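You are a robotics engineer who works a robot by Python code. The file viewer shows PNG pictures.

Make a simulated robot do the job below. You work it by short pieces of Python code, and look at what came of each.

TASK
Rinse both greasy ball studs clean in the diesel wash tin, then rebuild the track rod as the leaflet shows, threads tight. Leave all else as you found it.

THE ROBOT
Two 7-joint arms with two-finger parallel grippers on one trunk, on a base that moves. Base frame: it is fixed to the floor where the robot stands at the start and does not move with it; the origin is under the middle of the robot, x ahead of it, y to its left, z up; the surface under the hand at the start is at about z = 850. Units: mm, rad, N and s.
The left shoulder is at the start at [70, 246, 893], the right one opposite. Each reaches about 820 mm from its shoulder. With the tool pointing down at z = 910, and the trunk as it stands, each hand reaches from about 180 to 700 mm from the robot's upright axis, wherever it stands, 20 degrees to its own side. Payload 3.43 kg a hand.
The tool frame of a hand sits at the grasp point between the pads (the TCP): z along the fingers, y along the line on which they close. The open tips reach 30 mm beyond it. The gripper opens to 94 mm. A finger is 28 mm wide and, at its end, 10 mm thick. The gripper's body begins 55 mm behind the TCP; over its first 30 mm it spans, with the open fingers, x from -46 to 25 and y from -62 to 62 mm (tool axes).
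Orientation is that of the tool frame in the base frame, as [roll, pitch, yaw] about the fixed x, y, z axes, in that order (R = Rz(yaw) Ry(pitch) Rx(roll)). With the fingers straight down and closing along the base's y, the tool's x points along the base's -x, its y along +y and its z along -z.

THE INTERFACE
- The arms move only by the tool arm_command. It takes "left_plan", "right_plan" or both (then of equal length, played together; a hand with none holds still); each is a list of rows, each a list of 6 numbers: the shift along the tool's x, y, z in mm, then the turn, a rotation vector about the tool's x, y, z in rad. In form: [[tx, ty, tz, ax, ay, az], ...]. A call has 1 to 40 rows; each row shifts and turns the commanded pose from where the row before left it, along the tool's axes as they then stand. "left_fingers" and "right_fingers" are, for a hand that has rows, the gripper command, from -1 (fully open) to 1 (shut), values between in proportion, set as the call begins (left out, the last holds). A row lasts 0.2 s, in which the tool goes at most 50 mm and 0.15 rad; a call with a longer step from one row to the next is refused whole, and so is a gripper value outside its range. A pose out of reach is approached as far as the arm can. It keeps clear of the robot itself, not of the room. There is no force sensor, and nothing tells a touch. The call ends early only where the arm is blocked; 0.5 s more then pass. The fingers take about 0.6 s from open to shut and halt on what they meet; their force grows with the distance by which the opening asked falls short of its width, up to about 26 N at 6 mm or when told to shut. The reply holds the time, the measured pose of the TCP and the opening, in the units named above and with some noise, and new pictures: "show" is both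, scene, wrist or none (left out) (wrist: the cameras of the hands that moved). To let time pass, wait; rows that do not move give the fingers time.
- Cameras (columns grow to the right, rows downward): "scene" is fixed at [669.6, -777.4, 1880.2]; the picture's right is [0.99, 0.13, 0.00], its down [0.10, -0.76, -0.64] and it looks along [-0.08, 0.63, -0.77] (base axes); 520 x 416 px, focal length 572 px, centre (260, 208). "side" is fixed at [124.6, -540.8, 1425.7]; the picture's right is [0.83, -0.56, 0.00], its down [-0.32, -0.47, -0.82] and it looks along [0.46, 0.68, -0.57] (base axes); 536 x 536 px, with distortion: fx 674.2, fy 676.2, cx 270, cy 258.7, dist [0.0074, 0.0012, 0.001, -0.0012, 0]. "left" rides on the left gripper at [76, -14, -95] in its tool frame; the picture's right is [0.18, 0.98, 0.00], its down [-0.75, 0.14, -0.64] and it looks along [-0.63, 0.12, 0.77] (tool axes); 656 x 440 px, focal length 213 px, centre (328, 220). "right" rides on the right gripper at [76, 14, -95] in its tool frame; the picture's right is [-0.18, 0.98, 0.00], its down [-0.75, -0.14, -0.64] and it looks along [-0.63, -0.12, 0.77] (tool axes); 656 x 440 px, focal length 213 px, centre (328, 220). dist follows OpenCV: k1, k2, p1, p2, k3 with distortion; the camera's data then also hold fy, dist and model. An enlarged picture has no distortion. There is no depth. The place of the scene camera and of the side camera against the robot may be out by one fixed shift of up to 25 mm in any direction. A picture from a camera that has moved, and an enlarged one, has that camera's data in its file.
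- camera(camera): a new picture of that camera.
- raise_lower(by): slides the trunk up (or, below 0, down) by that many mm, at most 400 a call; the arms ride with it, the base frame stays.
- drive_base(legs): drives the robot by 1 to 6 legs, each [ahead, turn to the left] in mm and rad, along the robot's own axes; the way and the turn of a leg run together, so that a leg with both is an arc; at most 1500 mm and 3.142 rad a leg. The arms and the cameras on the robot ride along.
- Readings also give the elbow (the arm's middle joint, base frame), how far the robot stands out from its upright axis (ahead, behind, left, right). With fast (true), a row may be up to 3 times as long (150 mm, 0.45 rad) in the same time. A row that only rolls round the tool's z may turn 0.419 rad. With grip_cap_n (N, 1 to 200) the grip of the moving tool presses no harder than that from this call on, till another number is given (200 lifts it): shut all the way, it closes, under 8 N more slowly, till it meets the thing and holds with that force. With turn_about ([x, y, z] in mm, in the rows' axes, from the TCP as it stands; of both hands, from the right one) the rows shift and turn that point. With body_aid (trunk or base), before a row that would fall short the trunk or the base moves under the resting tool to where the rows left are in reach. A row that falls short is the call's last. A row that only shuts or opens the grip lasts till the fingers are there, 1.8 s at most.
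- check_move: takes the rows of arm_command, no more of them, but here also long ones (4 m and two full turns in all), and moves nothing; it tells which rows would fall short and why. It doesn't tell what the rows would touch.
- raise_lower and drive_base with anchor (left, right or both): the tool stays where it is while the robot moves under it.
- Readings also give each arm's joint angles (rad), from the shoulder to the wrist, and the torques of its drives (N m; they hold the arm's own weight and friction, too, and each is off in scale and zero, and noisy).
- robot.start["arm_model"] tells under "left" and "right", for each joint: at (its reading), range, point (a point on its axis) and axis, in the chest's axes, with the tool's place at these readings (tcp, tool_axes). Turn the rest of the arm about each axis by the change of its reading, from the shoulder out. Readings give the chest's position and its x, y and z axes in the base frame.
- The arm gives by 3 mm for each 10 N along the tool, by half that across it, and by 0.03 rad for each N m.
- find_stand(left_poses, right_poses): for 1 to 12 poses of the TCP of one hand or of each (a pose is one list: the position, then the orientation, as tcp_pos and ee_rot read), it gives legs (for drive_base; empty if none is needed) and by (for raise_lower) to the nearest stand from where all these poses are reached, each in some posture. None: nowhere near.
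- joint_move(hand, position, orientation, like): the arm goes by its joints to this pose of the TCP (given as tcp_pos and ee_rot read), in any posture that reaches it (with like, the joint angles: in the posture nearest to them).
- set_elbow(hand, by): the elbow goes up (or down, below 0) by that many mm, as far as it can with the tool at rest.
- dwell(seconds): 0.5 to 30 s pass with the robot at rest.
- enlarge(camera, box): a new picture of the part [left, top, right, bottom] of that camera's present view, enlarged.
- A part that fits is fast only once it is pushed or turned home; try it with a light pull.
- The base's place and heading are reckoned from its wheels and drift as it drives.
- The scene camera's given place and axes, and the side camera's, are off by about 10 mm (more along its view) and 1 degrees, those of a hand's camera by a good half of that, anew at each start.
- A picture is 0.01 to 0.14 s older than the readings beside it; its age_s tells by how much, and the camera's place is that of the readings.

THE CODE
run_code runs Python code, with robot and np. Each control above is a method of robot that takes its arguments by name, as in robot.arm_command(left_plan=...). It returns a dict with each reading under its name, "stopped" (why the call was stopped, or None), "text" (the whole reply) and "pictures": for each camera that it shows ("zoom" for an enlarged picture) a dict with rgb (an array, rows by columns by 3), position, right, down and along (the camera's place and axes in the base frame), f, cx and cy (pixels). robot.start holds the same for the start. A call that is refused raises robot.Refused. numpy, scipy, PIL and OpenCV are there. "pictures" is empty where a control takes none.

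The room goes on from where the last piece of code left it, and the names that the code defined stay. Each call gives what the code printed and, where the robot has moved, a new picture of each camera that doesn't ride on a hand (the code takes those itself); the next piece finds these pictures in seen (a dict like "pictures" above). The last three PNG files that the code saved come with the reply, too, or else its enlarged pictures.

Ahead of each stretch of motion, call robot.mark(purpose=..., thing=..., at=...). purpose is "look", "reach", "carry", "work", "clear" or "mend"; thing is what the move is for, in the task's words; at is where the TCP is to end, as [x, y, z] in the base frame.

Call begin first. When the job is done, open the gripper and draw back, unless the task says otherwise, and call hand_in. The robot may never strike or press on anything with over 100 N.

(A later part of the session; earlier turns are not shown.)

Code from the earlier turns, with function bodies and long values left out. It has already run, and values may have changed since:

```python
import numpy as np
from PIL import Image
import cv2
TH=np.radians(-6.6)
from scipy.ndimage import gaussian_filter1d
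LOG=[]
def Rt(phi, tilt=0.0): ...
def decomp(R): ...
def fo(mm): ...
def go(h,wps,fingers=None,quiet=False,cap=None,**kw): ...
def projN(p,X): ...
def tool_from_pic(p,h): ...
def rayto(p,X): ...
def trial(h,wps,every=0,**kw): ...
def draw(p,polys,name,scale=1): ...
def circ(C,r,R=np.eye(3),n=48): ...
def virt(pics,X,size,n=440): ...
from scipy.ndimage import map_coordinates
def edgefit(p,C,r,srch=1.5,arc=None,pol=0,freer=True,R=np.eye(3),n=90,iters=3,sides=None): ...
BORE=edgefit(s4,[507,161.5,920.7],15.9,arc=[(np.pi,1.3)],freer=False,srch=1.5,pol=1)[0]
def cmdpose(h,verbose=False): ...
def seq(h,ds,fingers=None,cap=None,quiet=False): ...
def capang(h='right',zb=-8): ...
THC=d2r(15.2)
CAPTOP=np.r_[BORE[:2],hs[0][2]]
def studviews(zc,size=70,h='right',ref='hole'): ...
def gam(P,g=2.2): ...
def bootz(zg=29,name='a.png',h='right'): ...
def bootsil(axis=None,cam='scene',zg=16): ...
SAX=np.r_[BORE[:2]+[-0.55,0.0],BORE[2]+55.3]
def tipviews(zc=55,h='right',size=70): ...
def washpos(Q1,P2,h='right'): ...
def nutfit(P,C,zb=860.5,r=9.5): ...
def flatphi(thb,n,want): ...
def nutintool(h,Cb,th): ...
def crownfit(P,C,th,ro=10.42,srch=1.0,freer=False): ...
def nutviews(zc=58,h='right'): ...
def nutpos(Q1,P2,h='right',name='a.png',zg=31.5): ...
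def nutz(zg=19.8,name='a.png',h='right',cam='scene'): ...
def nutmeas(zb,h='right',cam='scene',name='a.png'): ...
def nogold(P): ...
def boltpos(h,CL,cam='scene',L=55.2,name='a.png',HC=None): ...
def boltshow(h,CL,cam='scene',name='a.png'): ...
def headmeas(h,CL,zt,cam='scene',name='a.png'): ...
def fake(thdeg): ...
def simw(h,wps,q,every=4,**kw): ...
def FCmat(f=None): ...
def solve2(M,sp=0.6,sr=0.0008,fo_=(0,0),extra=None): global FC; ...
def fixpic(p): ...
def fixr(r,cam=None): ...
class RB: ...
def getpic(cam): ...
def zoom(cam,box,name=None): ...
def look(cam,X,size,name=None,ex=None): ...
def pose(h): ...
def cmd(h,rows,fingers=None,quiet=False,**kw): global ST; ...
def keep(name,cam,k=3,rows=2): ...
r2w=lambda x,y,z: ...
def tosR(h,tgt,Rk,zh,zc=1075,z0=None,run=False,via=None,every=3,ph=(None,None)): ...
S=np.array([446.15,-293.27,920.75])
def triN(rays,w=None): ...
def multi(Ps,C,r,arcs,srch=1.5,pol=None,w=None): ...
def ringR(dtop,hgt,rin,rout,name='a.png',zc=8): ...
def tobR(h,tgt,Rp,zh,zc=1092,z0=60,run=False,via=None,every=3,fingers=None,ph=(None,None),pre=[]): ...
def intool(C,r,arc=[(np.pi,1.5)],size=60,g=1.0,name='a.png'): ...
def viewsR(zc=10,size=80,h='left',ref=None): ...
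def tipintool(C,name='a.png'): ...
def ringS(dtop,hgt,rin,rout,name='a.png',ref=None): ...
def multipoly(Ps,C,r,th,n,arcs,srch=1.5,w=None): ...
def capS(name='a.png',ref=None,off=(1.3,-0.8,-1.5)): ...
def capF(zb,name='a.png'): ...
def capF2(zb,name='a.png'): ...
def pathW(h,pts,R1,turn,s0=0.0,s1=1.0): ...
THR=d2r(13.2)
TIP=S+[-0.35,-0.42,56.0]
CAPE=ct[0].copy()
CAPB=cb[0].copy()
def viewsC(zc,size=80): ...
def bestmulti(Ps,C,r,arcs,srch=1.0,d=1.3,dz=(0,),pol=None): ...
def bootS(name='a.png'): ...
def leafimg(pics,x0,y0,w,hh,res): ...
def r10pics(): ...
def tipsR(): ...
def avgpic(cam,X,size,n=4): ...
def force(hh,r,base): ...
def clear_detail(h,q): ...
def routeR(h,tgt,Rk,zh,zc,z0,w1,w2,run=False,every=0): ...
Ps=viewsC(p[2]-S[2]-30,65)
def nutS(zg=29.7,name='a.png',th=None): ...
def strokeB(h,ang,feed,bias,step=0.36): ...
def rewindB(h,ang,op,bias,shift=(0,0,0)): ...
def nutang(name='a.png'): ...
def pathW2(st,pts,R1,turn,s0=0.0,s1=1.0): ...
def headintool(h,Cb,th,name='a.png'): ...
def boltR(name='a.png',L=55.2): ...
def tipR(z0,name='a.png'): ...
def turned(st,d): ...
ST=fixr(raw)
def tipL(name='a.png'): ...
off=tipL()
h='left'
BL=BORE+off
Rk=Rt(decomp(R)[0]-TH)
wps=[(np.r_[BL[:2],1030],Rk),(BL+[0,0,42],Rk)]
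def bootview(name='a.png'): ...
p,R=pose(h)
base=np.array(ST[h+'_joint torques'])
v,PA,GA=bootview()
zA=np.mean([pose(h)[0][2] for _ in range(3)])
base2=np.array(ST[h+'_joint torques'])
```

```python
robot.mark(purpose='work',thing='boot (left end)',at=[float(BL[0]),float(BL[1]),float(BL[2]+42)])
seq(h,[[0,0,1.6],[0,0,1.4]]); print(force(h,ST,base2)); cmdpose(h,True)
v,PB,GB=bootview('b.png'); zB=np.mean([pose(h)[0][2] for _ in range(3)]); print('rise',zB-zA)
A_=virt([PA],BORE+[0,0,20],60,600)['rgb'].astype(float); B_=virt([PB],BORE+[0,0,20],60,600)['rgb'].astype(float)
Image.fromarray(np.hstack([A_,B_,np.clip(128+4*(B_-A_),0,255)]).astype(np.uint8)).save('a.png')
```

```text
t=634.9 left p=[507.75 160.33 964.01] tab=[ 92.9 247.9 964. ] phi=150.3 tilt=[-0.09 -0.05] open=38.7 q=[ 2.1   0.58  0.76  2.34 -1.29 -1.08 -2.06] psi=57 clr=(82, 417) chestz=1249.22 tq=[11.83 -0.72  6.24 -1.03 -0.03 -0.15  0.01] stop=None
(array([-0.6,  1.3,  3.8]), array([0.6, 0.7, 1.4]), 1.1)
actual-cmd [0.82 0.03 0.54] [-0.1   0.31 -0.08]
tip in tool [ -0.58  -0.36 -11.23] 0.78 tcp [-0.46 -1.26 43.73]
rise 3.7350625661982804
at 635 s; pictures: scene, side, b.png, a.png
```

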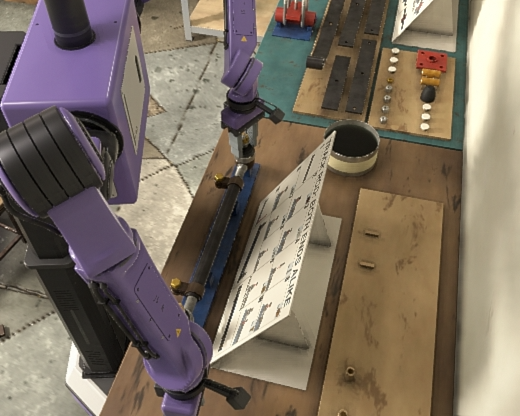

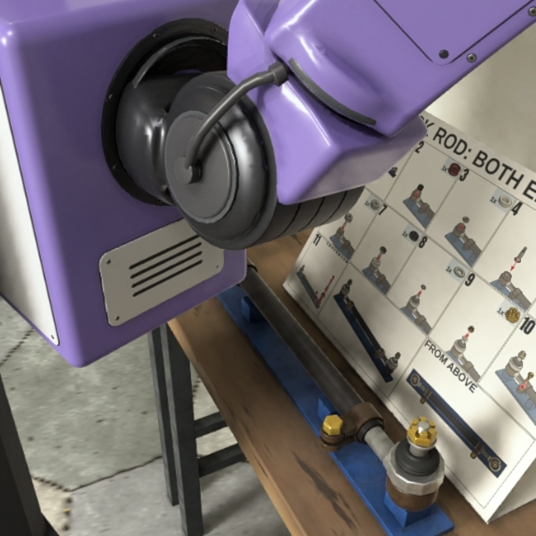

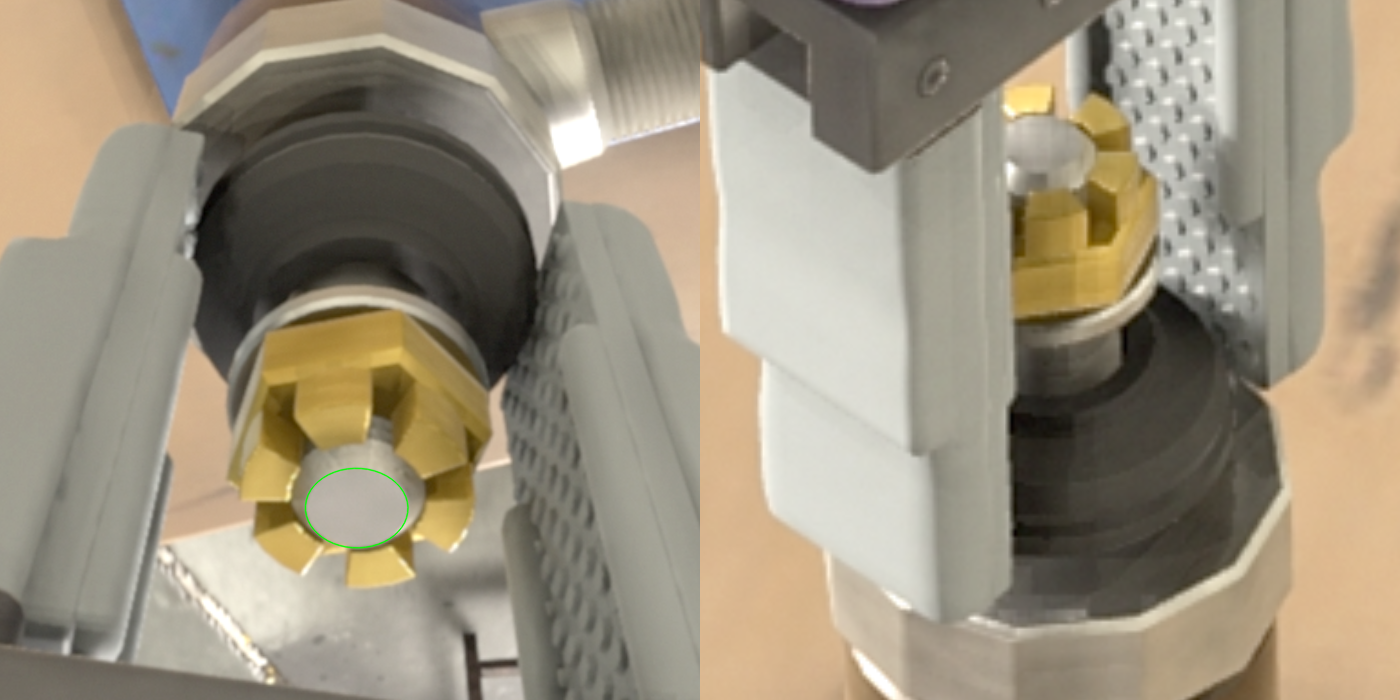

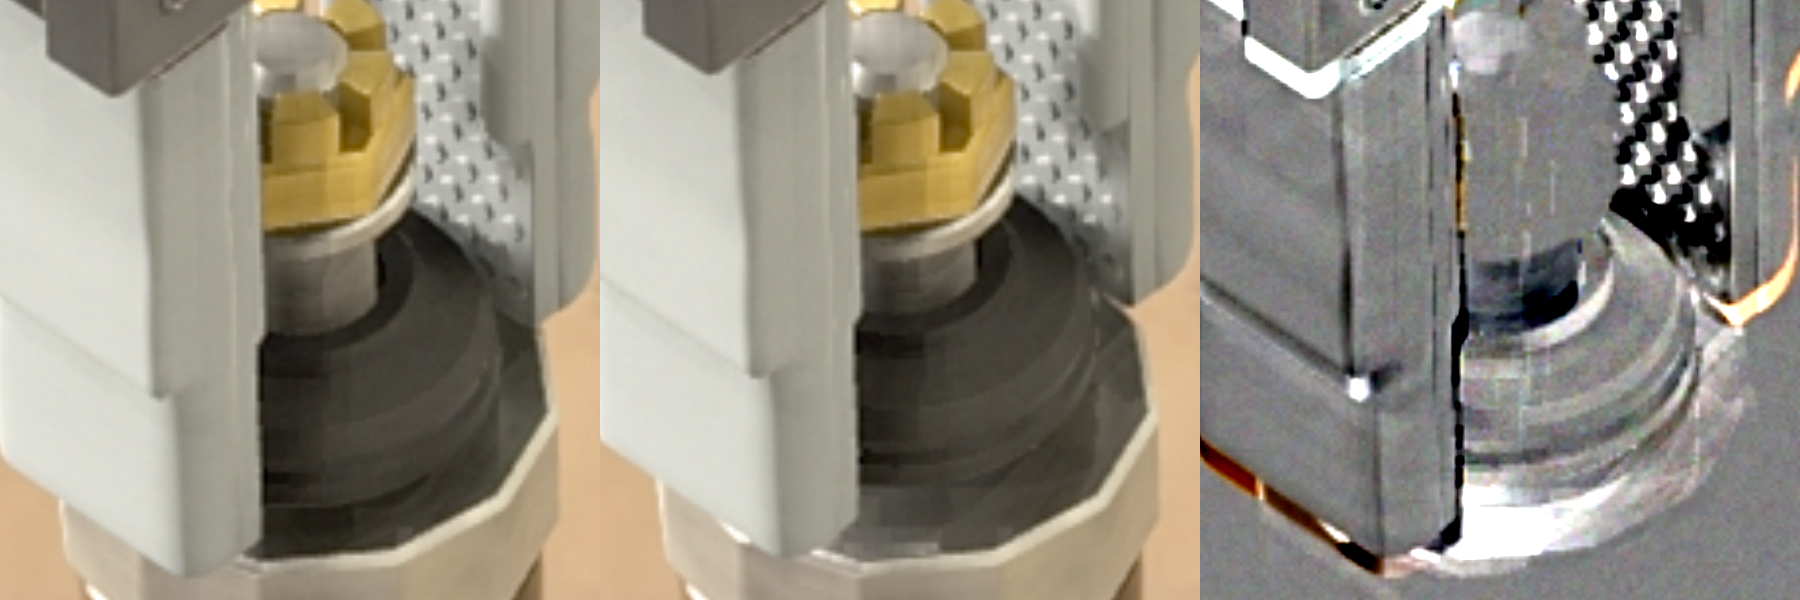

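```python
robot.mark(purpose='mend',thing='boot (left end)',at=[float(BL[0]),float(BL[1]),float(BL[2]+40)])
base3=np.array(ST[h+'_joint torques'])
seq(h,[[0,0,3.5],[0,0,4],[0,0,2.2]]); print(force(h,ST,base3)); cmdpose(h,True)
v,PC,GC=bootview('a.png')
```

```text
t=635.8 left p=[508.56 160.62 974.81] tab=[ 93.7 248.3 974.8] phi=150.3 tilt=[-0.09 -0.05] open=38.7 q=[ 2.13  0.59  0.77  2.35 -1.25 -1.09 -2.08] psi=57 clr=(87, 416) chestz=1249.22 tq=[11.46 -1.04  6.34 -1.38 -0.06 -0.18  0.  ] stop=None
(array([ 0.4, -0.1, -0.5]), array([0.6, 0.7, 1.4]), 1.2)
actual-cmd [0.98 0.07 0.94] [-0.67  0.44  0.15]
tip in tool [-0.52 -0.48 -1.21] 0.74 tcp [-0.12 -1.09 54.07]
at 636 s; pictures: scene, side, a.png
```

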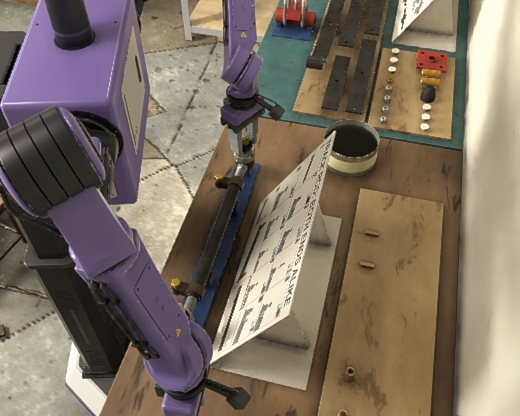

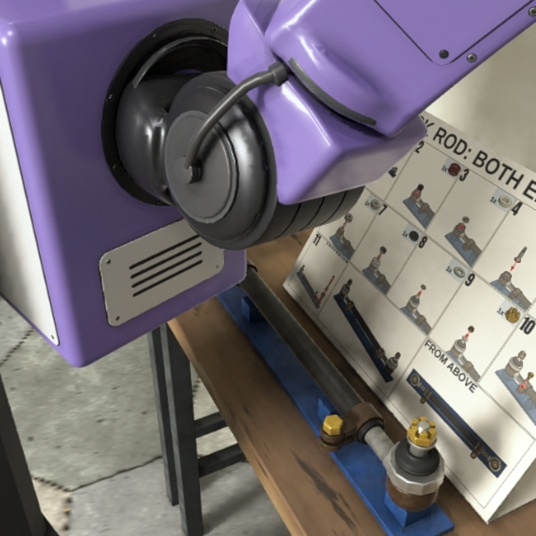

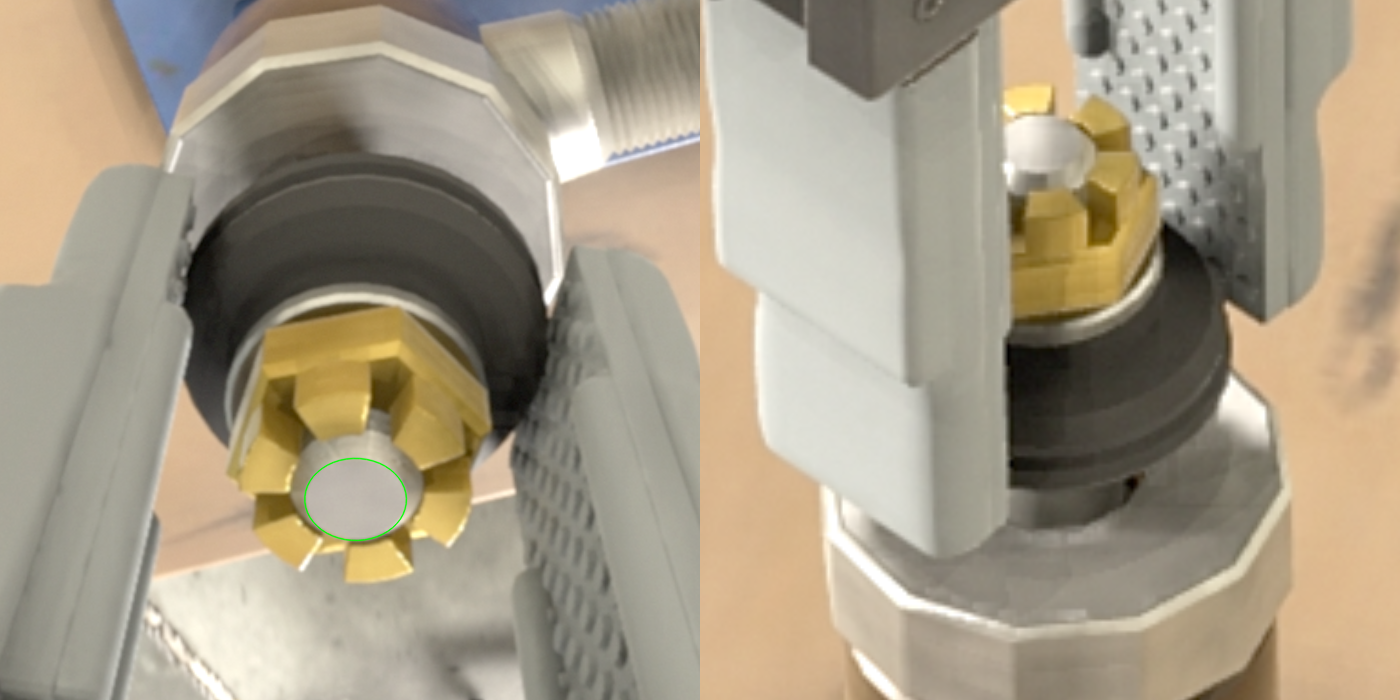

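```python
base3=np.array(ST[h+'_joint torques'])
seq(h,[[0,0,-4],[0,0,-6],[0,0,-6],[0,0,-3.9],[0,0,0]]); print(force(h,ST,base3)); print('cmd',cmdpose(h,True)[0]-BL)
v,PC,GC=bootview('a.png'); zC=np.mean([pose(h)[0][2] for _ in range(3)])-BL[2]; print(zC)
```

```text
t=636.9 left p=[507.86 160.83 960.51] tab=[ 93.  248.4 960.5] phi=150.3 tilt=[-0.37  0.12] open=38.7 q=[ 2.09  0.57  0.74  2.33 -1.31 -1.06 -2.06] psi=56 clr=(81, 417) chestz=1250.02 tq=[ 6.47 -2.23  2.58  0.8   0.22  0.61  0.1 ] stop=None
(array([ -1.8,  -3.6, -19. ]), array([0.6, 0.7, 1.4]), 3.3)
actual-cmd [0.67 0.24 5.37] [ 1.54 -5.34 -0.22]
cmd [-1.1  -1.03 34.33]
tip in tool [ -0.13   0.16 -15.92] 0.8 tcp [-0.43 -0.78 39.69]
39.69316932623303
at 637 s; pictures: scene, side, a.png
```

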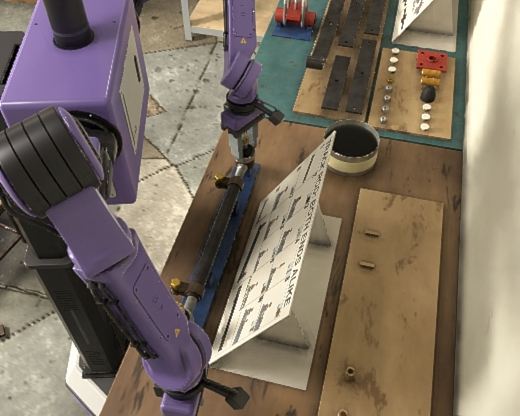

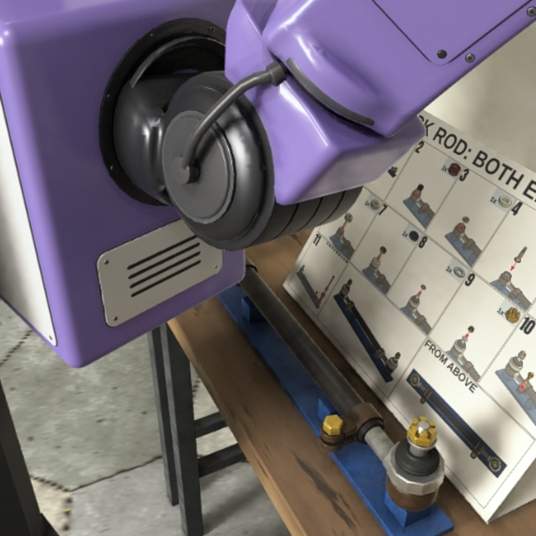

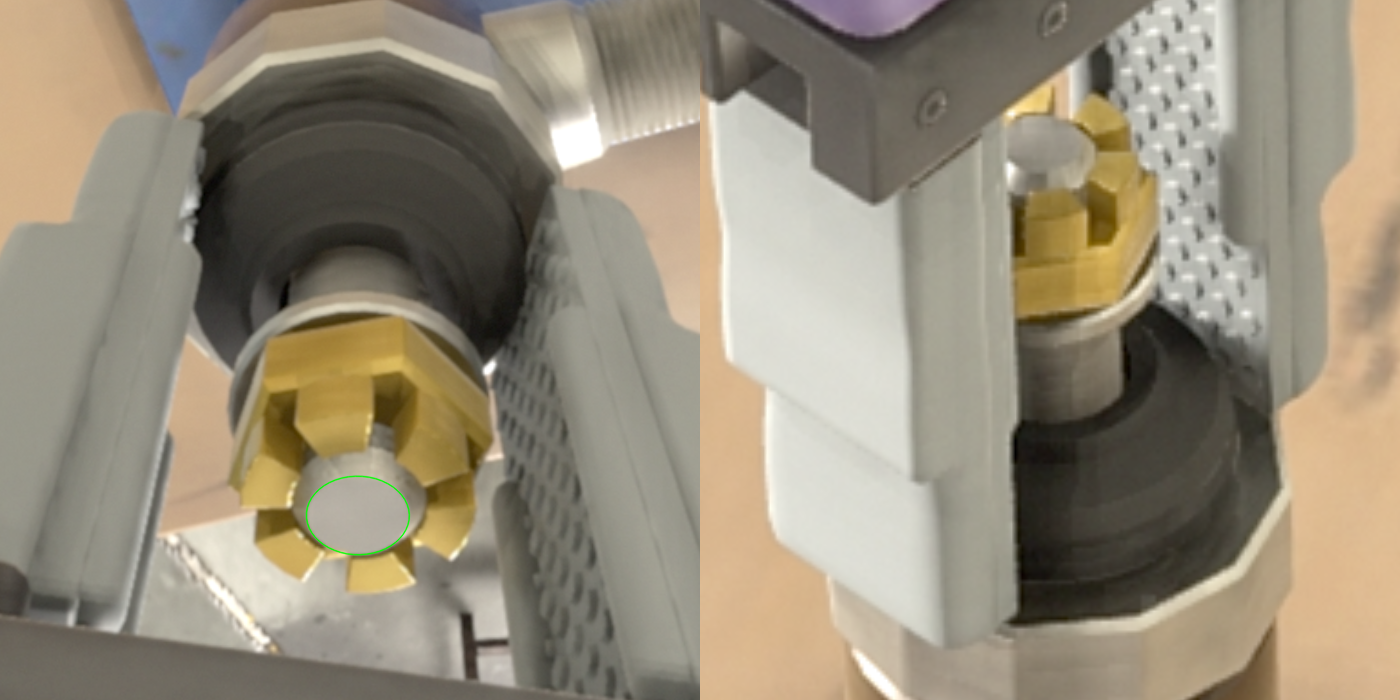

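```python
seq(h,[[0,0,3.5],[0,0,3.2],[0,0,2],[0,0,1.5]]); print(force(h,ST,base3))
v,PD,GD=bootview('b.png'); zD=np.mean([pose(h)[0][2] for _ in range(3)])-BL[2]; print(zC,zD)
ims=[virt([P_],BORE+[0,0,20],60,480)['rgb'].astype(float) for P_ in (PA,PC,PD)]
Image.fromarray(np.hstack(ims+[np.clip(128+4*(ims[2]-ims[0]),0,255)]).astype(np.uint8)).save('a.png')
```

```text
t=637.9 left p=[508.66 161.52 963.81] tab=[ 93.7 249.2 963.8] phi=150.3 tilt=[-0.03  0.  ] open=38.7 q=[ 2.09  0.59  0.76  2.34 -1.29 -1.08 -2.06] psi=57 clr=(84, 418) chestz=1248.32 tq=[11.41 -0.93  6.06 -0.86  0.11 -0.17 -0.01] stop=None
(array([-1.1,  0.2,  0.3]), array([0.6, 0.7, 1.4]), 0.6)
tip in tool [  1.44  -0.44 -12.76] 0.72 tcp [-1.09 -0.18 43.  ]
39.69316932623303 42.9974844377482
at 638 s; pictures: scene, side, b.png, a.png
```

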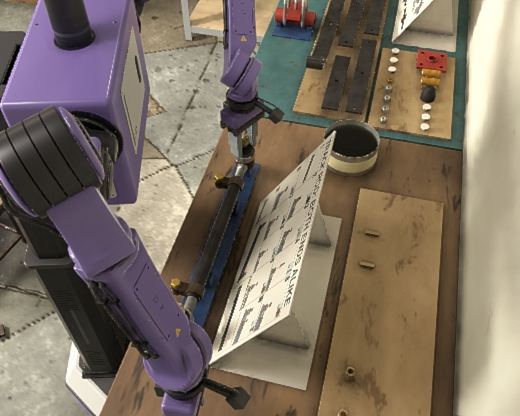

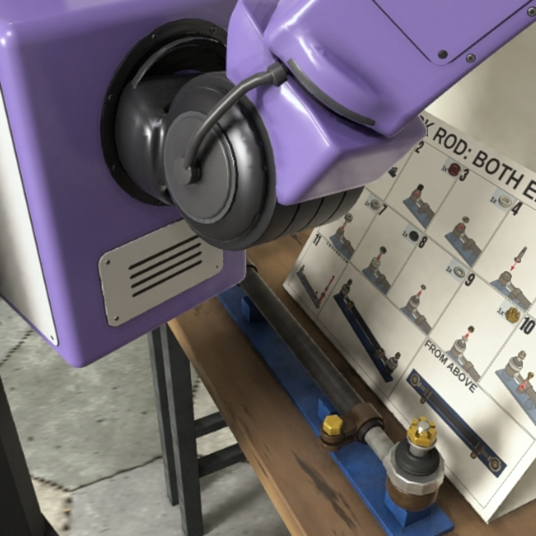

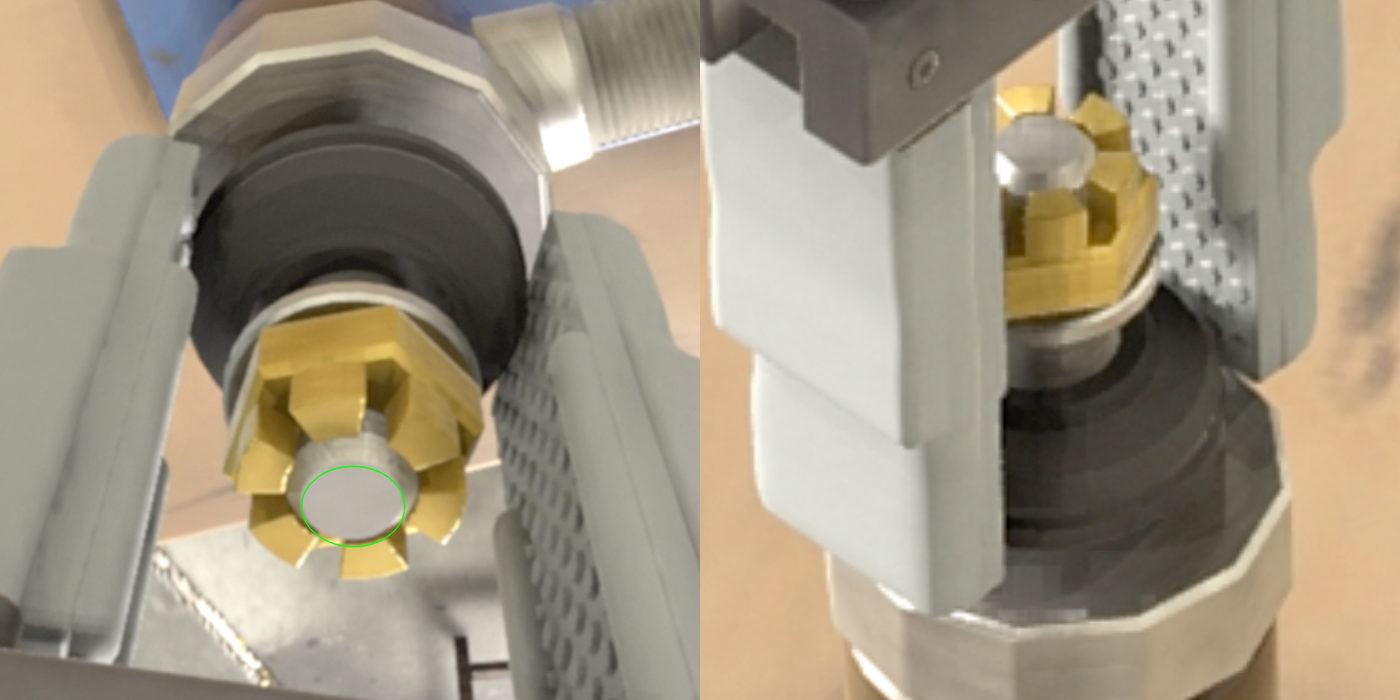

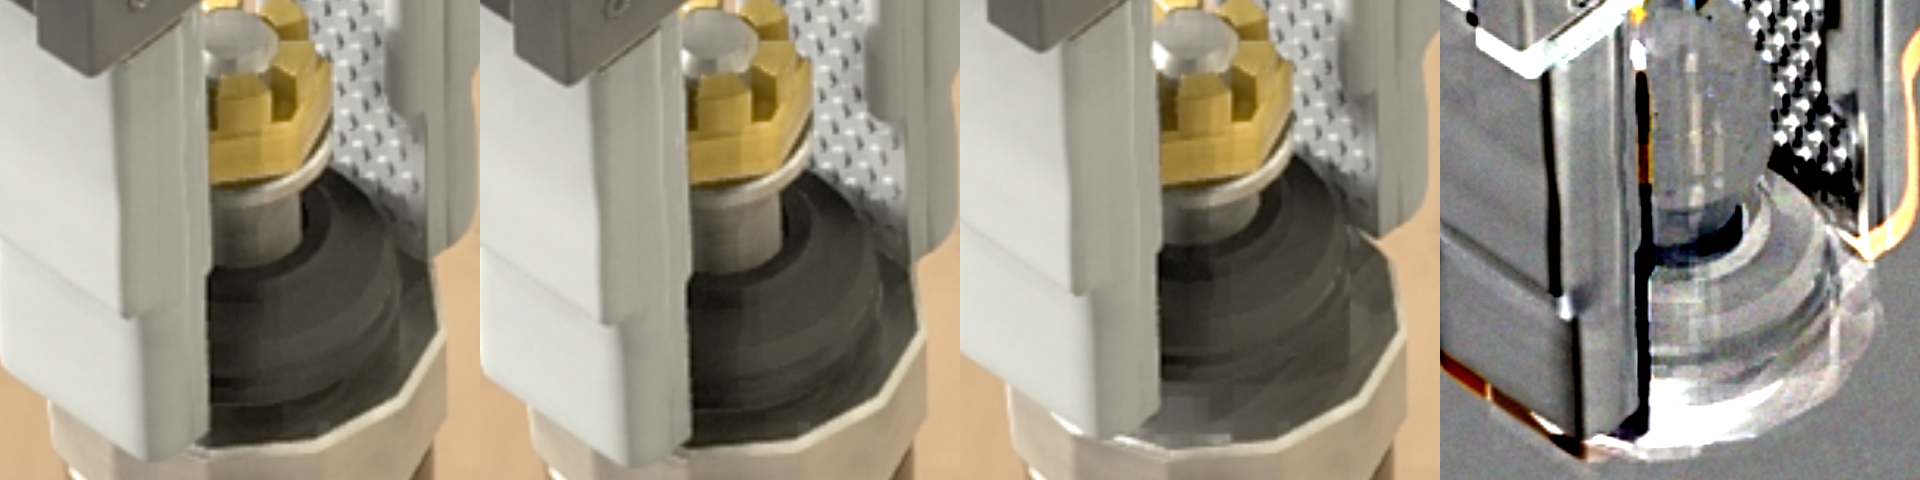

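```python
def bootfit(G,P2,tag,z0=0.0):
    # register the hand view on the cap's top polygon, then triangulate the boot's circles
    out=[]
    return out
rows=[]
for tag,G,P2 in (('A',GA,PA),('C',GC,PC),('D',GD,PD)):
    rows.append(np.hstack([gam(virt([G],BL+[0,0,16],56,640),1.5)['rgb'],gam(virt([P2],BORE+[0,0,16],56,640),1.5)['rgb']]))
Image.fromarray(np.vstack(rows)).save('a.png')
PR=gam(look('side',S+[0,0,20],70),1.9); Image.fromarray(virt([PR],S+[0,0,18],60,900)['rgb']).save('b.png')
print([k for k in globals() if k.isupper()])
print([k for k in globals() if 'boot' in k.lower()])
```

```text
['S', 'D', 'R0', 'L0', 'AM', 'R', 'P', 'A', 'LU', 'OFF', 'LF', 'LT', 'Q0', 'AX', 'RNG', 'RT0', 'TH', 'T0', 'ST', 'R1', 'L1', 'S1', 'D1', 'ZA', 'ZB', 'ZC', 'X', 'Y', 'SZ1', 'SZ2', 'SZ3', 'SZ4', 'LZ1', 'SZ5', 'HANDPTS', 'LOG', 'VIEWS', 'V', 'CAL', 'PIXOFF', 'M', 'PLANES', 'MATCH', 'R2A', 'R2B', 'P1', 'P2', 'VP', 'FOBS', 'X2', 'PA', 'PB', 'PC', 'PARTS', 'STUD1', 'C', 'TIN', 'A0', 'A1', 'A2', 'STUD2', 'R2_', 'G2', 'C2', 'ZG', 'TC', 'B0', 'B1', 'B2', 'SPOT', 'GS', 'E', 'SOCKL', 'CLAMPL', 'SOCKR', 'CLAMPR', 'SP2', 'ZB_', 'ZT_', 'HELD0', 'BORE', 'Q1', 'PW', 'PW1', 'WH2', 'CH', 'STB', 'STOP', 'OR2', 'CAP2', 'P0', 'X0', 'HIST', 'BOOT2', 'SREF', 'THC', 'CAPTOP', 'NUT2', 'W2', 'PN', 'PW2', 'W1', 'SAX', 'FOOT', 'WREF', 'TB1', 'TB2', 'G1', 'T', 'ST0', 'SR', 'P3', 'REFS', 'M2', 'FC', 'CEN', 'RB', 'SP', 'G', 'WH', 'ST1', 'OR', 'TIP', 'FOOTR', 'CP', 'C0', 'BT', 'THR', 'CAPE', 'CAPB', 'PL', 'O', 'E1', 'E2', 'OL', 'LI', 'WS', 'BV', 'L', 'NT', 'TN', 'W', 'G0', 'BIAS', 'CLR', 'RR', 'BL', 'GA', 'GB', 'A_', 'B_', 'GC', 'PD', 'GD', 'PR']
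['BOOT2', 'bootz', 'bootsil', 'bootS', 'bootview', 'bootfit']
at 638 s; pictures: a.png, b.png
```

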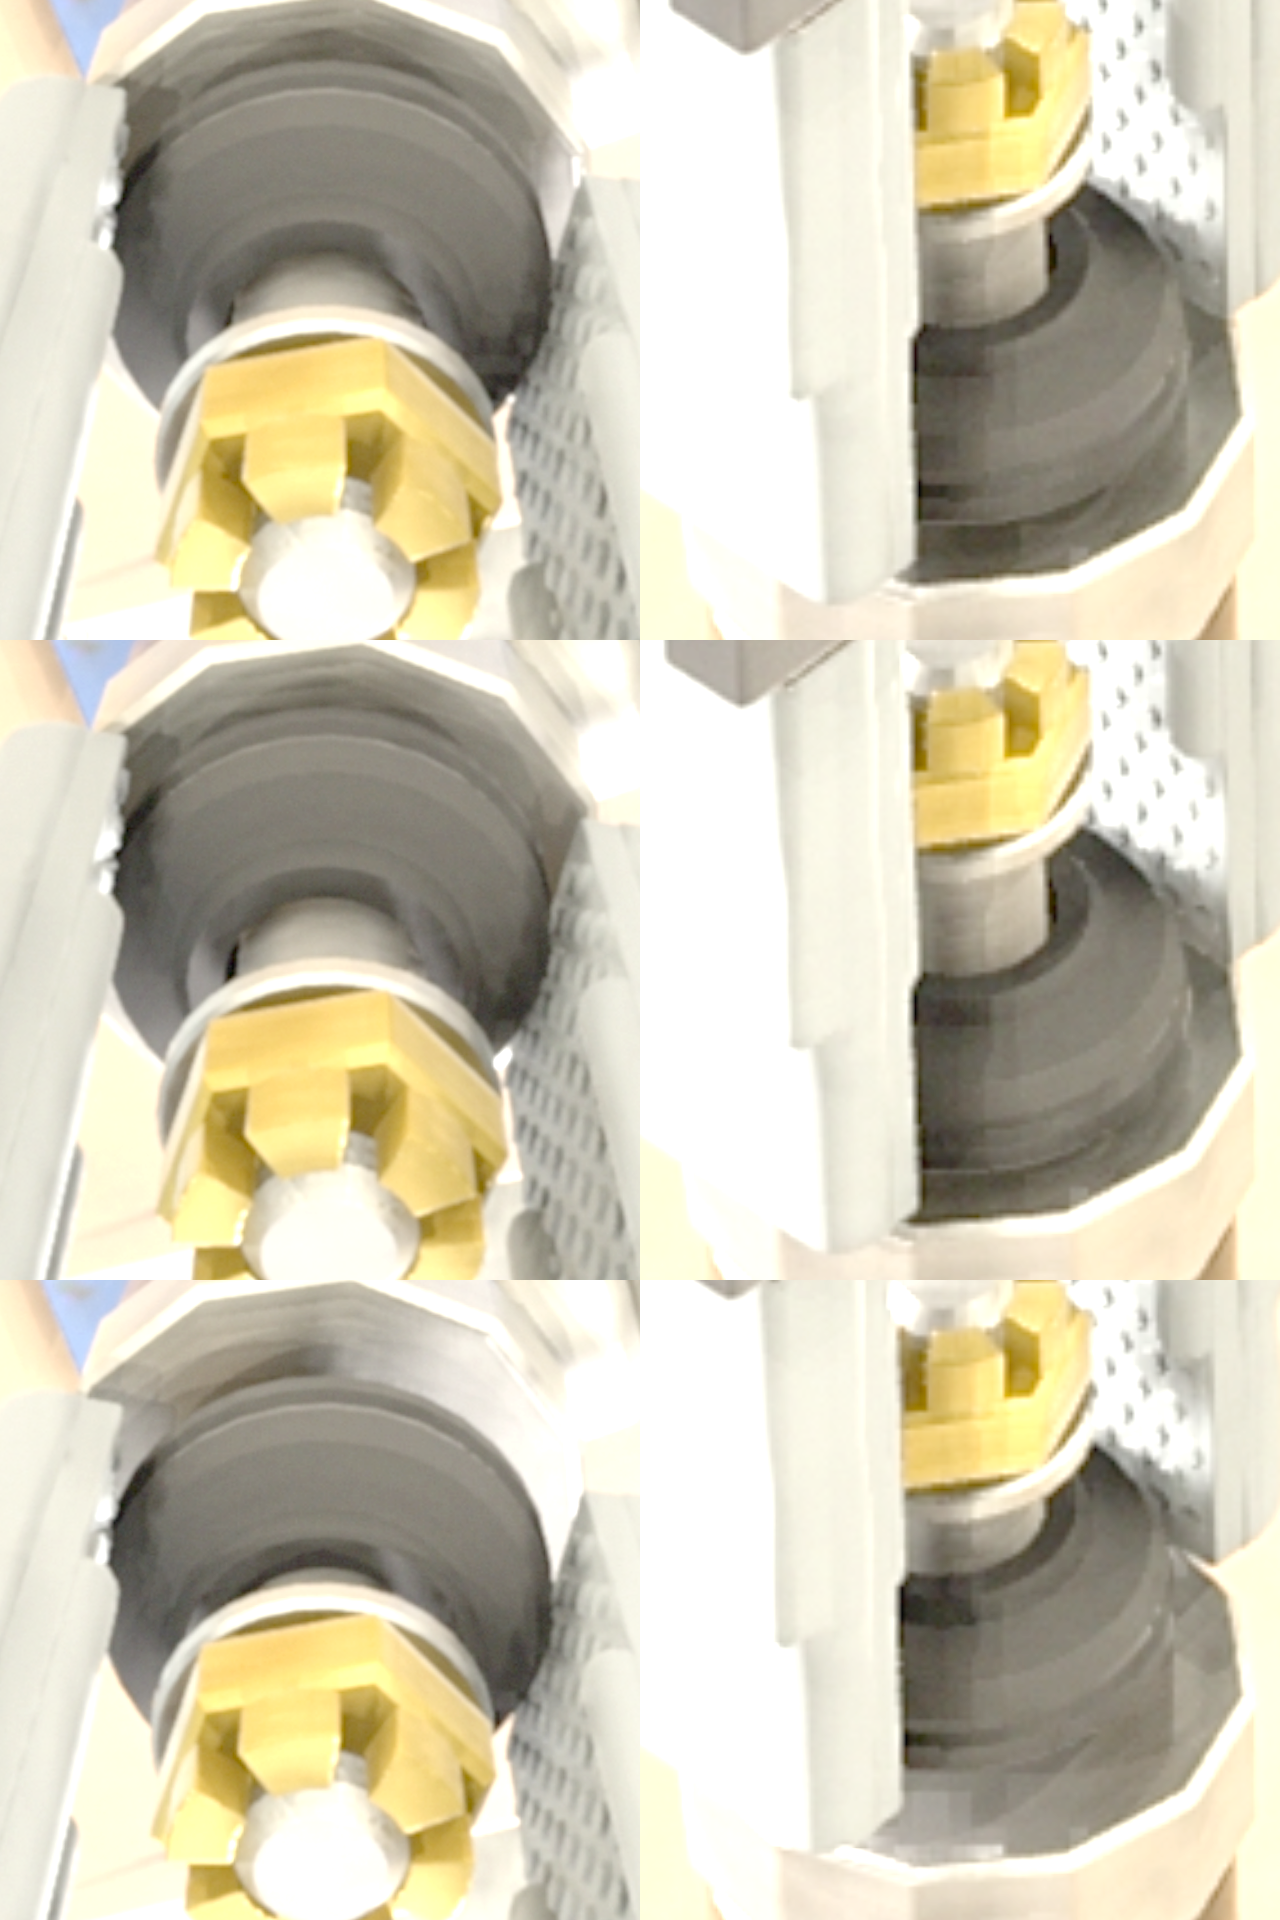

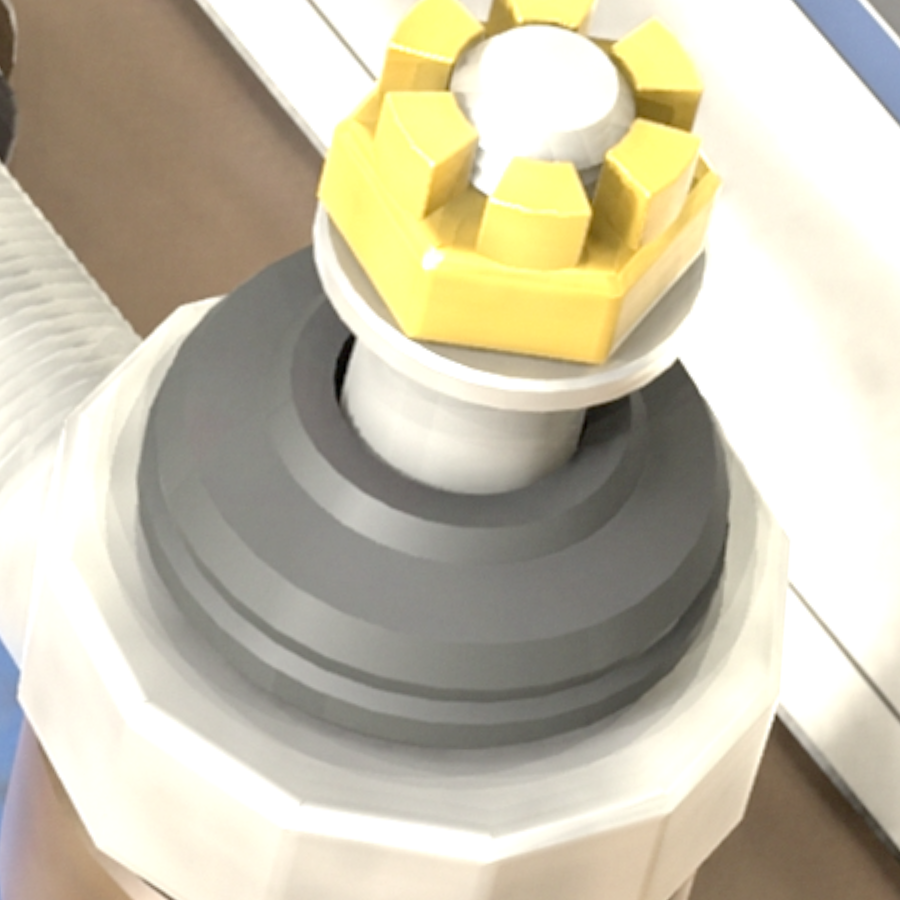

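```python
def shift(Ia,Ib,box,s=25):
    x0,y0,x1,y1=box; f=lambda I:(lambda g:cv2.GaussianBlur(g,(0,0),1.5)-cv2.GaussianBlur(g,(0,0),10))(np.log(I.astype(np.float32).mean(2)+10))
    a,b=f(Ia),f(Ib); Cc=cv2.matchTemplate(b[y0-s:y1+s,x0-s:x1+s],a[y0:y1,x0:x1],cv2.TM_CCOEFF_NORMED); j,i=np.unravel_index(Cc.argmax(),Cc.shape)
    sub=lambda m,c,p_:0.5*(m-p_)/(m-2*c+p_)
    return round(i-s+sub(Cc[j,i-1],Cc[j,i],Cc[j,i+1]),1),round(j-s+sub(Cc[j-1,i],Cc[j,i],Cc[j+1,i]),1),round(float(Cc.max()),2)
IA,IC=[virt([P_],BORE+[0,0,22],70,800)['rgb'] for P_ in (PA,PC)]
HA,HC=[virt([G_],BL+[0,0,22],70,800)['rgb'] for G_ in (GA,GC)]
bs=dict(nut=(380,130,480,290),bootrim=(372,370,540,470),bootskirt=(372,500,600,640),cap=(420,650,640,740))
bh=dict(cap=(180,40,620,100),bootskirt=(240,110,580,200),bootrim=(280,260,520,335),nut=(260,380,540,560))
for k,b in bs.items(): print('scene',k,shift(IA,IC,b))
for k,b in bh.items(): print('hand',k,shift(HA,HC,b))
IA2=IA.copy();HA2=HA.copy()
for b in bs.values(): cv2.rectangle(IA2,b[:2],b[2:],(0,255,0))
for b in bh.values(): cv2.rectangle(HA2,b[:2],b[2:],(0,255,0))
Image.fromarray(np.hstack([HA2,IA2])).save('a.png')
```

```text
scene nut (np.float64(-0.0), np.float64(-0.1), 0.99)
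scene bootrim (np.float64(0.6), np.float64(8.4), 0.95)
scene bootskirt (np.float64(-1.7), np.float64(7.8), 0.52)
scene cap (np.float64(0.4), np.float64(0.2), 0.94)
hand cap (np.float64(5.5), np.float64(11.1), 0.98)
hand bootskirt (np.float64(0.5), np.float64(7.9), 0.92)
hand bootrim (np.float64(4.8), np.float64(3.8), 0.83)
hand nut (np.float64(3.7), np.float64(12.9), 0.98)
at 638 s; pictures: a.png
```

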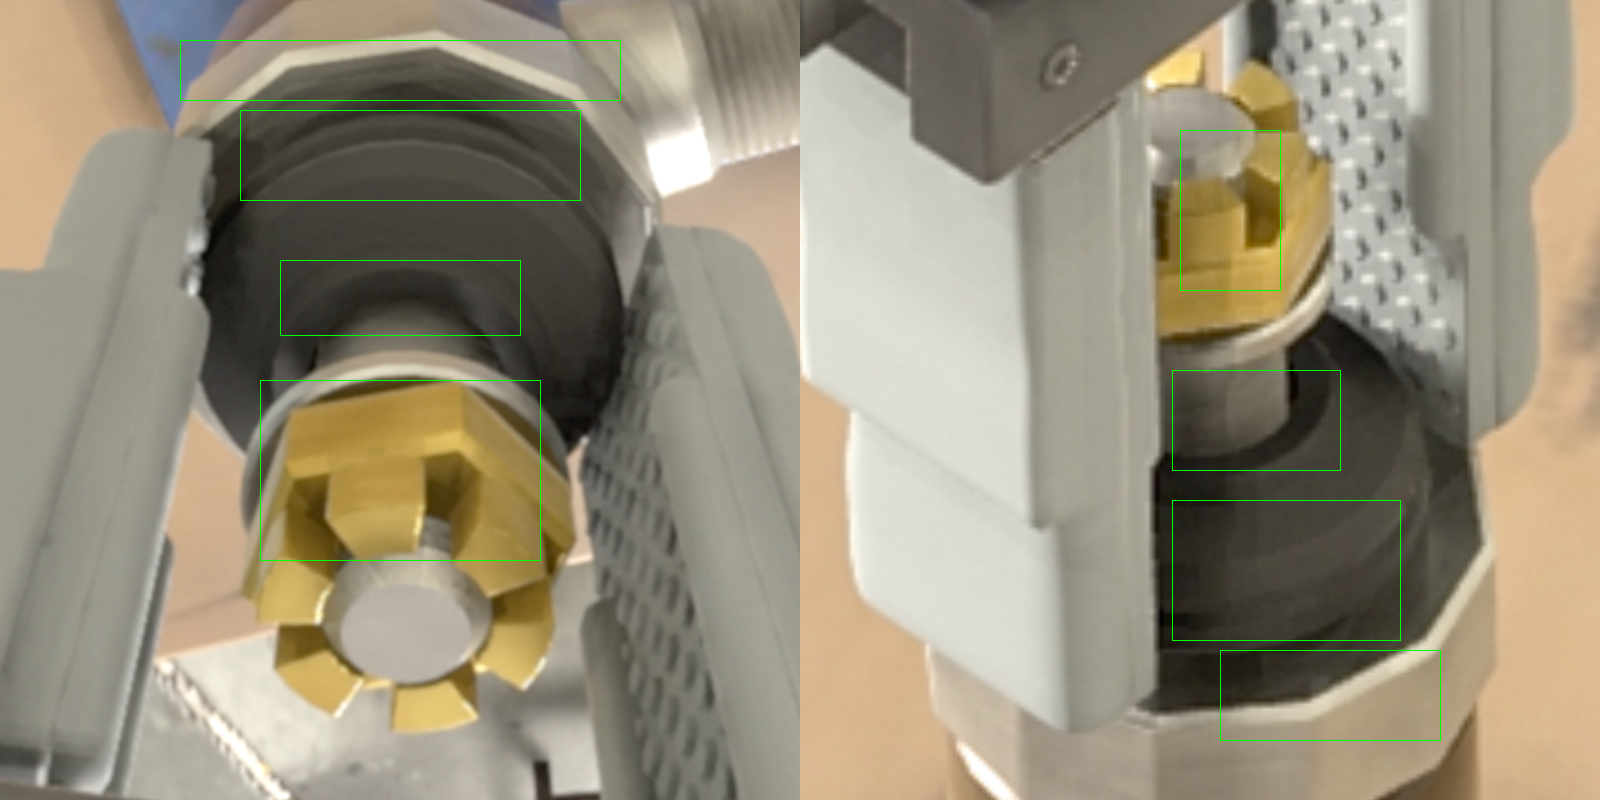

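```python
print(CAPTOP,CAPB-S,CAPE,THC,THR)
def zaxis(P,C,axis):
    o,d=rayto(P,C); t=(axis[:2]-o[:2])@d[:2]/(d[:2]@d[:2]); X=o+d*t; return X
def bootheight(P,ax,arcs=((np.pi,1.0),),name=None):
    G=gam(P,1.3); out={}
    for nm,r,z,dzs in (('tip',4.55,55.6,(-1,0,1)),('washer',12.6,39.5,(-1,-0.5,0,0.5,1)),('rim',8.5,20.3,(-1.5,-0.75,0,0.75,1.5))):
        c=[edgefit(G,ax+[0,0,z+dz],r,arc=list(arcs) if nm!='tip' else None,srch=0.6,freer=False,pol=0) for dz in dzs]; b=max(c,key=lambda a:a[2]); X=zaxis(P,b[0],ax); out[nm]=(X-ax,round(b[2],2),r)
    print({k:(np.round(v[0],2).tolist(),v[1]) for k,v in out.items()})
    return draw(virt([G],ax+[0,0,30],62,640),[(circ(ax+v[0],v[2]),(0,255,0)) for v in out.values()],'tmp.jpg')
PR=look('side',S+[0,0,30],70); axR=np.r_[TIP[:2],S[2]]; axL=np.r_[SAX[:2],BORE[2]]
Image.fromarray(np.hstack([bootheight(PR,axR),bootheight(PA,axL,((np.pi+0.4,0.7),)),bootheight(PC,axL,((np.pi+0.4,0.7),))])).save('a.png')
```

```text
[507.16 162.23 927.07] [ 0.1   0.16 -7.99] [ 446.11 -293.15  927.99] 0.26529004630313807 0.2303834612632515
{'tip': ([-0.02, 0.03, 55.87], 0.86), 'washer': ([0.28, -0.38, 37.93], 0.96), 'rim': ([-0.74, 0.99, 21.07], 0.61)}
{'tip': ([-0.06, -0.01, 55.71], 0.58), 'washer': ([-0.54, -0.09, 40.67], 0.85), 'rim': ([0.42, 0.07, 23.07], 0.95)}
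{'tip': ([0.12, 0.02, 55.54], 0.52), 'washer': ([-0.55, -0.09, 40.66], 0.9), 'rim': ([0.7, 0.11, 22.26], 1.0)}
at 638 s; pictures: a.png
```

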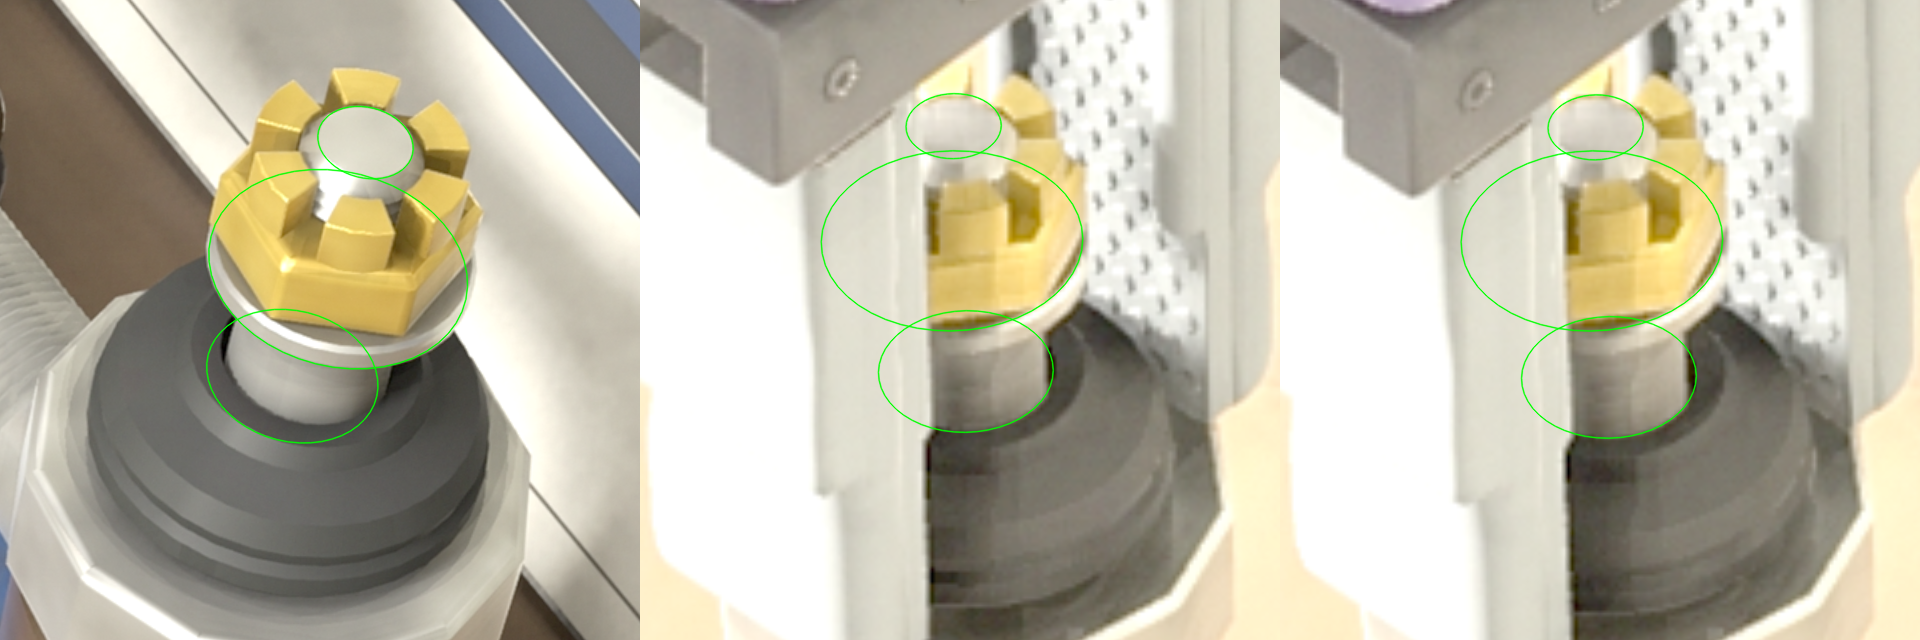

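```python
def prof(P,ax,r,zs,arc):
    away=ax-P['position']; a0=np.arctan2(away[1],away[0]); ang=a0+arc[0]+np.linspace(-arc[1],arc[1],25)
    X=ax+np.stack([r*np.cos(ang)[None,:]+0*zs[:,None],r*np.sin(ang)[None,:]+0*zs[:,None],zs[:,None]+0*ang[None,:]],-1); u,v,z=projN(P,X)
    g=P['rgb'].astype(np.float32).mean(2); return map_coordinates(g,[v-0.5,u-0.5],order=1,mode='nearest').mean(1)
def edges(P,ax,r,z0,z1,arc=(np.pi,0.25)):
    zs=np.arange(z0,z1,0.05); pr=np.log(prof(P,ax,r,zs,arc)+15); g=np.gradient(gaussian_filter1d(pr,4))
    pk=[i for i in range(1,len(g)-1) if abs(g[i])>abs(g[i-1]) and abs(g[i])>=abs(g[i+1]) and abs(g[i])>0.002]
    return [(round(zs[i],2),round(g[i]*100,2)) for i in pk]
for tag,P_,ax,arc in (('R side',PR,axR,(np.pi,0.25)),('L A',PA,axL,(np.pi+0.15,0.25)),('L C',PC,axL,(np.pi+0.15,0.25))):
    print(tag); print('  rim r8.5',edges(P_,ax,8.5,17,27,arc)); print('  washer',edges(P_,ax,12.6,35,43,arc)); print('  skirt r20',edges(P_,ax,19.9,4,20,arc))
for nm in ('Ps',):
    P_=Ps[1]; print('R scene',P_['position']); print('  rim r8.5',edges(P_,axR,8.5,17,27,(np.pi+0.5,0.2))); print('  washer',edges(P_,axR,12.6,35,43,(np.pi+0.5,0.2)))
```

```text
R side
  rim r8.5 [(np.float64(17.25), np.float32(0.76)), (np.float64(20.95), np.float32(-3.56)), (np.float64(22.3), np.float32(-0.22)), (np.float64(23.35), np.float32(-0.32)), (np.float64(24.35), np.float32(4.99))]
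  washer [(np.float64(36.95), np.float32(-0.33)), (np.float64(38.1), np.float32(1.84)), (np.float64(40.1), np.float32(3.86)), (np.float64(41.3), np.float32(-6.61))]
  skirt r20 [(np.float64(4.2), np.float32(-0.21)), (np.float64(7.5), np.float32(-0.84)), (np.float64(10.45), np.float32(-1.18)), (np.float64(11.5), np.float32(-1.08)), (np.float64(12.1), np.float32(0.37)), (np.float64(14.35), np.float32(2.15)), (np.float64(16.65), np.float32(-2.98)), (np.float64(17.95), np.float32(2.39))]
L A
  rim r8.5 [(np.float64(17.25), np.float32(-0.9)), (np.float64(17.95), np.float32(0.28)), (np.float64(19.5), np.float32(0.32)), (np.float64(20.5), np.float32(-0.23)), (np.float64(22.1), np.float32(-0.54)), (np.float64(23.15), np.float32(2.75)), (np.float64(25.0), np.float32(0.64)), (np.float64(26.55), np.float32(0.37))]
  washer [(np.float64(35.4), np.float32(0.26)), (np.float64(36.15), np.float32(0.24)), (np.float64(37.65), np.float32(1.55)), (np.float64(39.7), np.float32(-0.63)), (np.float64(41.0), np.float32(-3.62)), (np.float64(42.15), np.float32(4.92))]
  skirt r20 [(np.float64(4.45), np.float32(0.26)), (np.float64(5.0), np.float32(-0.34)), (np.float64(6.7), np.float32(-0.68)), (np.float64(9.15), np.float32(-0.5)), (np.float64(10.3), np.float32(2.55)), (np.float64(11.1), np.float32(-0.69)), (np.float64(12.0), np.float32(0.29)), (np.float64(13.65), np.float32(-0.58)), (np.float64(15.5), np.float32(0.59)), (np.float64(16.6), np.float32(0.43))]
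L C
  rim r8.5 [(np.float64(18.9), np.float32(0.58)), (np.float64(20.1), np.float32(-0.29)), (np.float64(21.0), np.float32(-0.33)), (np.float64(22.1), np.float32(2.87)), (np.float64(24.9), np.float32(0.47)), (np.float64(26.35), np.float32(0.36))]
  washer [(np.float64(37.6), np.float32(1.3)), (np.float64(39.7), np.float32(-0.61)), (np.float64(41.0), np.float32(-3.64)), (np.float64(42.15), np.float32(4.87))]
  skirt r20 [(np.float64(4.4), np.float32(0.78)), (np.float64(6.45), np.float32(-0.62)), (np.float64(7.95), np.float32(-0.35)), (np.float64(9.15), np.float32(1.94)), (np.float64(9.95), np.float32(-1.31)), (np.float64(11.5), np.float32(0.5)), (np.float64(12.5), np.float32(-0.34)), (np.float64(14.3), np.float32(-0.35)), (np.float64(15.6), np.float32(0.77))]
R scene [ 656.85 -793.42 1879.62]
  rim r8.5 [(np.float64(18.6), np.float32(-0.67)), (np.float64(21.15), np.float32(-0.31)), (np.float64(22.55), np.float32(-0.24)), (np.float64(23.9), np.float32(2.2)), (np.float64(25.95), np.float32(0.46))]
  washer [(np.float64(36.25), np.float32(2.85)), (np.float64(38.5), np.float32(1.02)), (np.float64(40.15), np.float32(-2.61)), (np.float64(42.55), np.float32(-0.27))]
at 638 s; pictures: none, as the robot has not moved
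```

```python
r=robot.camera(camera='scene'); print([k for k in r.keys()]); print(r['text'][:600])
for tag,G_ in (('A',GA),('B',GB),('C',GC),('D',GD)): print(tag,tool_from_pic(G_['raw'],h)[0]-BL)
print(np.round([tool_from_pic(getpic(h),h)[0]-BL for _ in range(4)],2))
```

```text
['stopped', 'text', 'taken', 'pictures']
taken
A [ 0.92 -1.18 39.5 ]
B [ 0.54 -1.75 44.07]
C [ 0.13 -0.94 39.38]
D [-0.91 -0.25 42.53]
[[-0.91 -0.25 42.53]
 [-0.91 -0.25 42.53]
 [-0.91 -0.25 42.53]
 [-0.91 -0.25 42.53]]
at 638 s; pictures: none, as the robot has not moved
```

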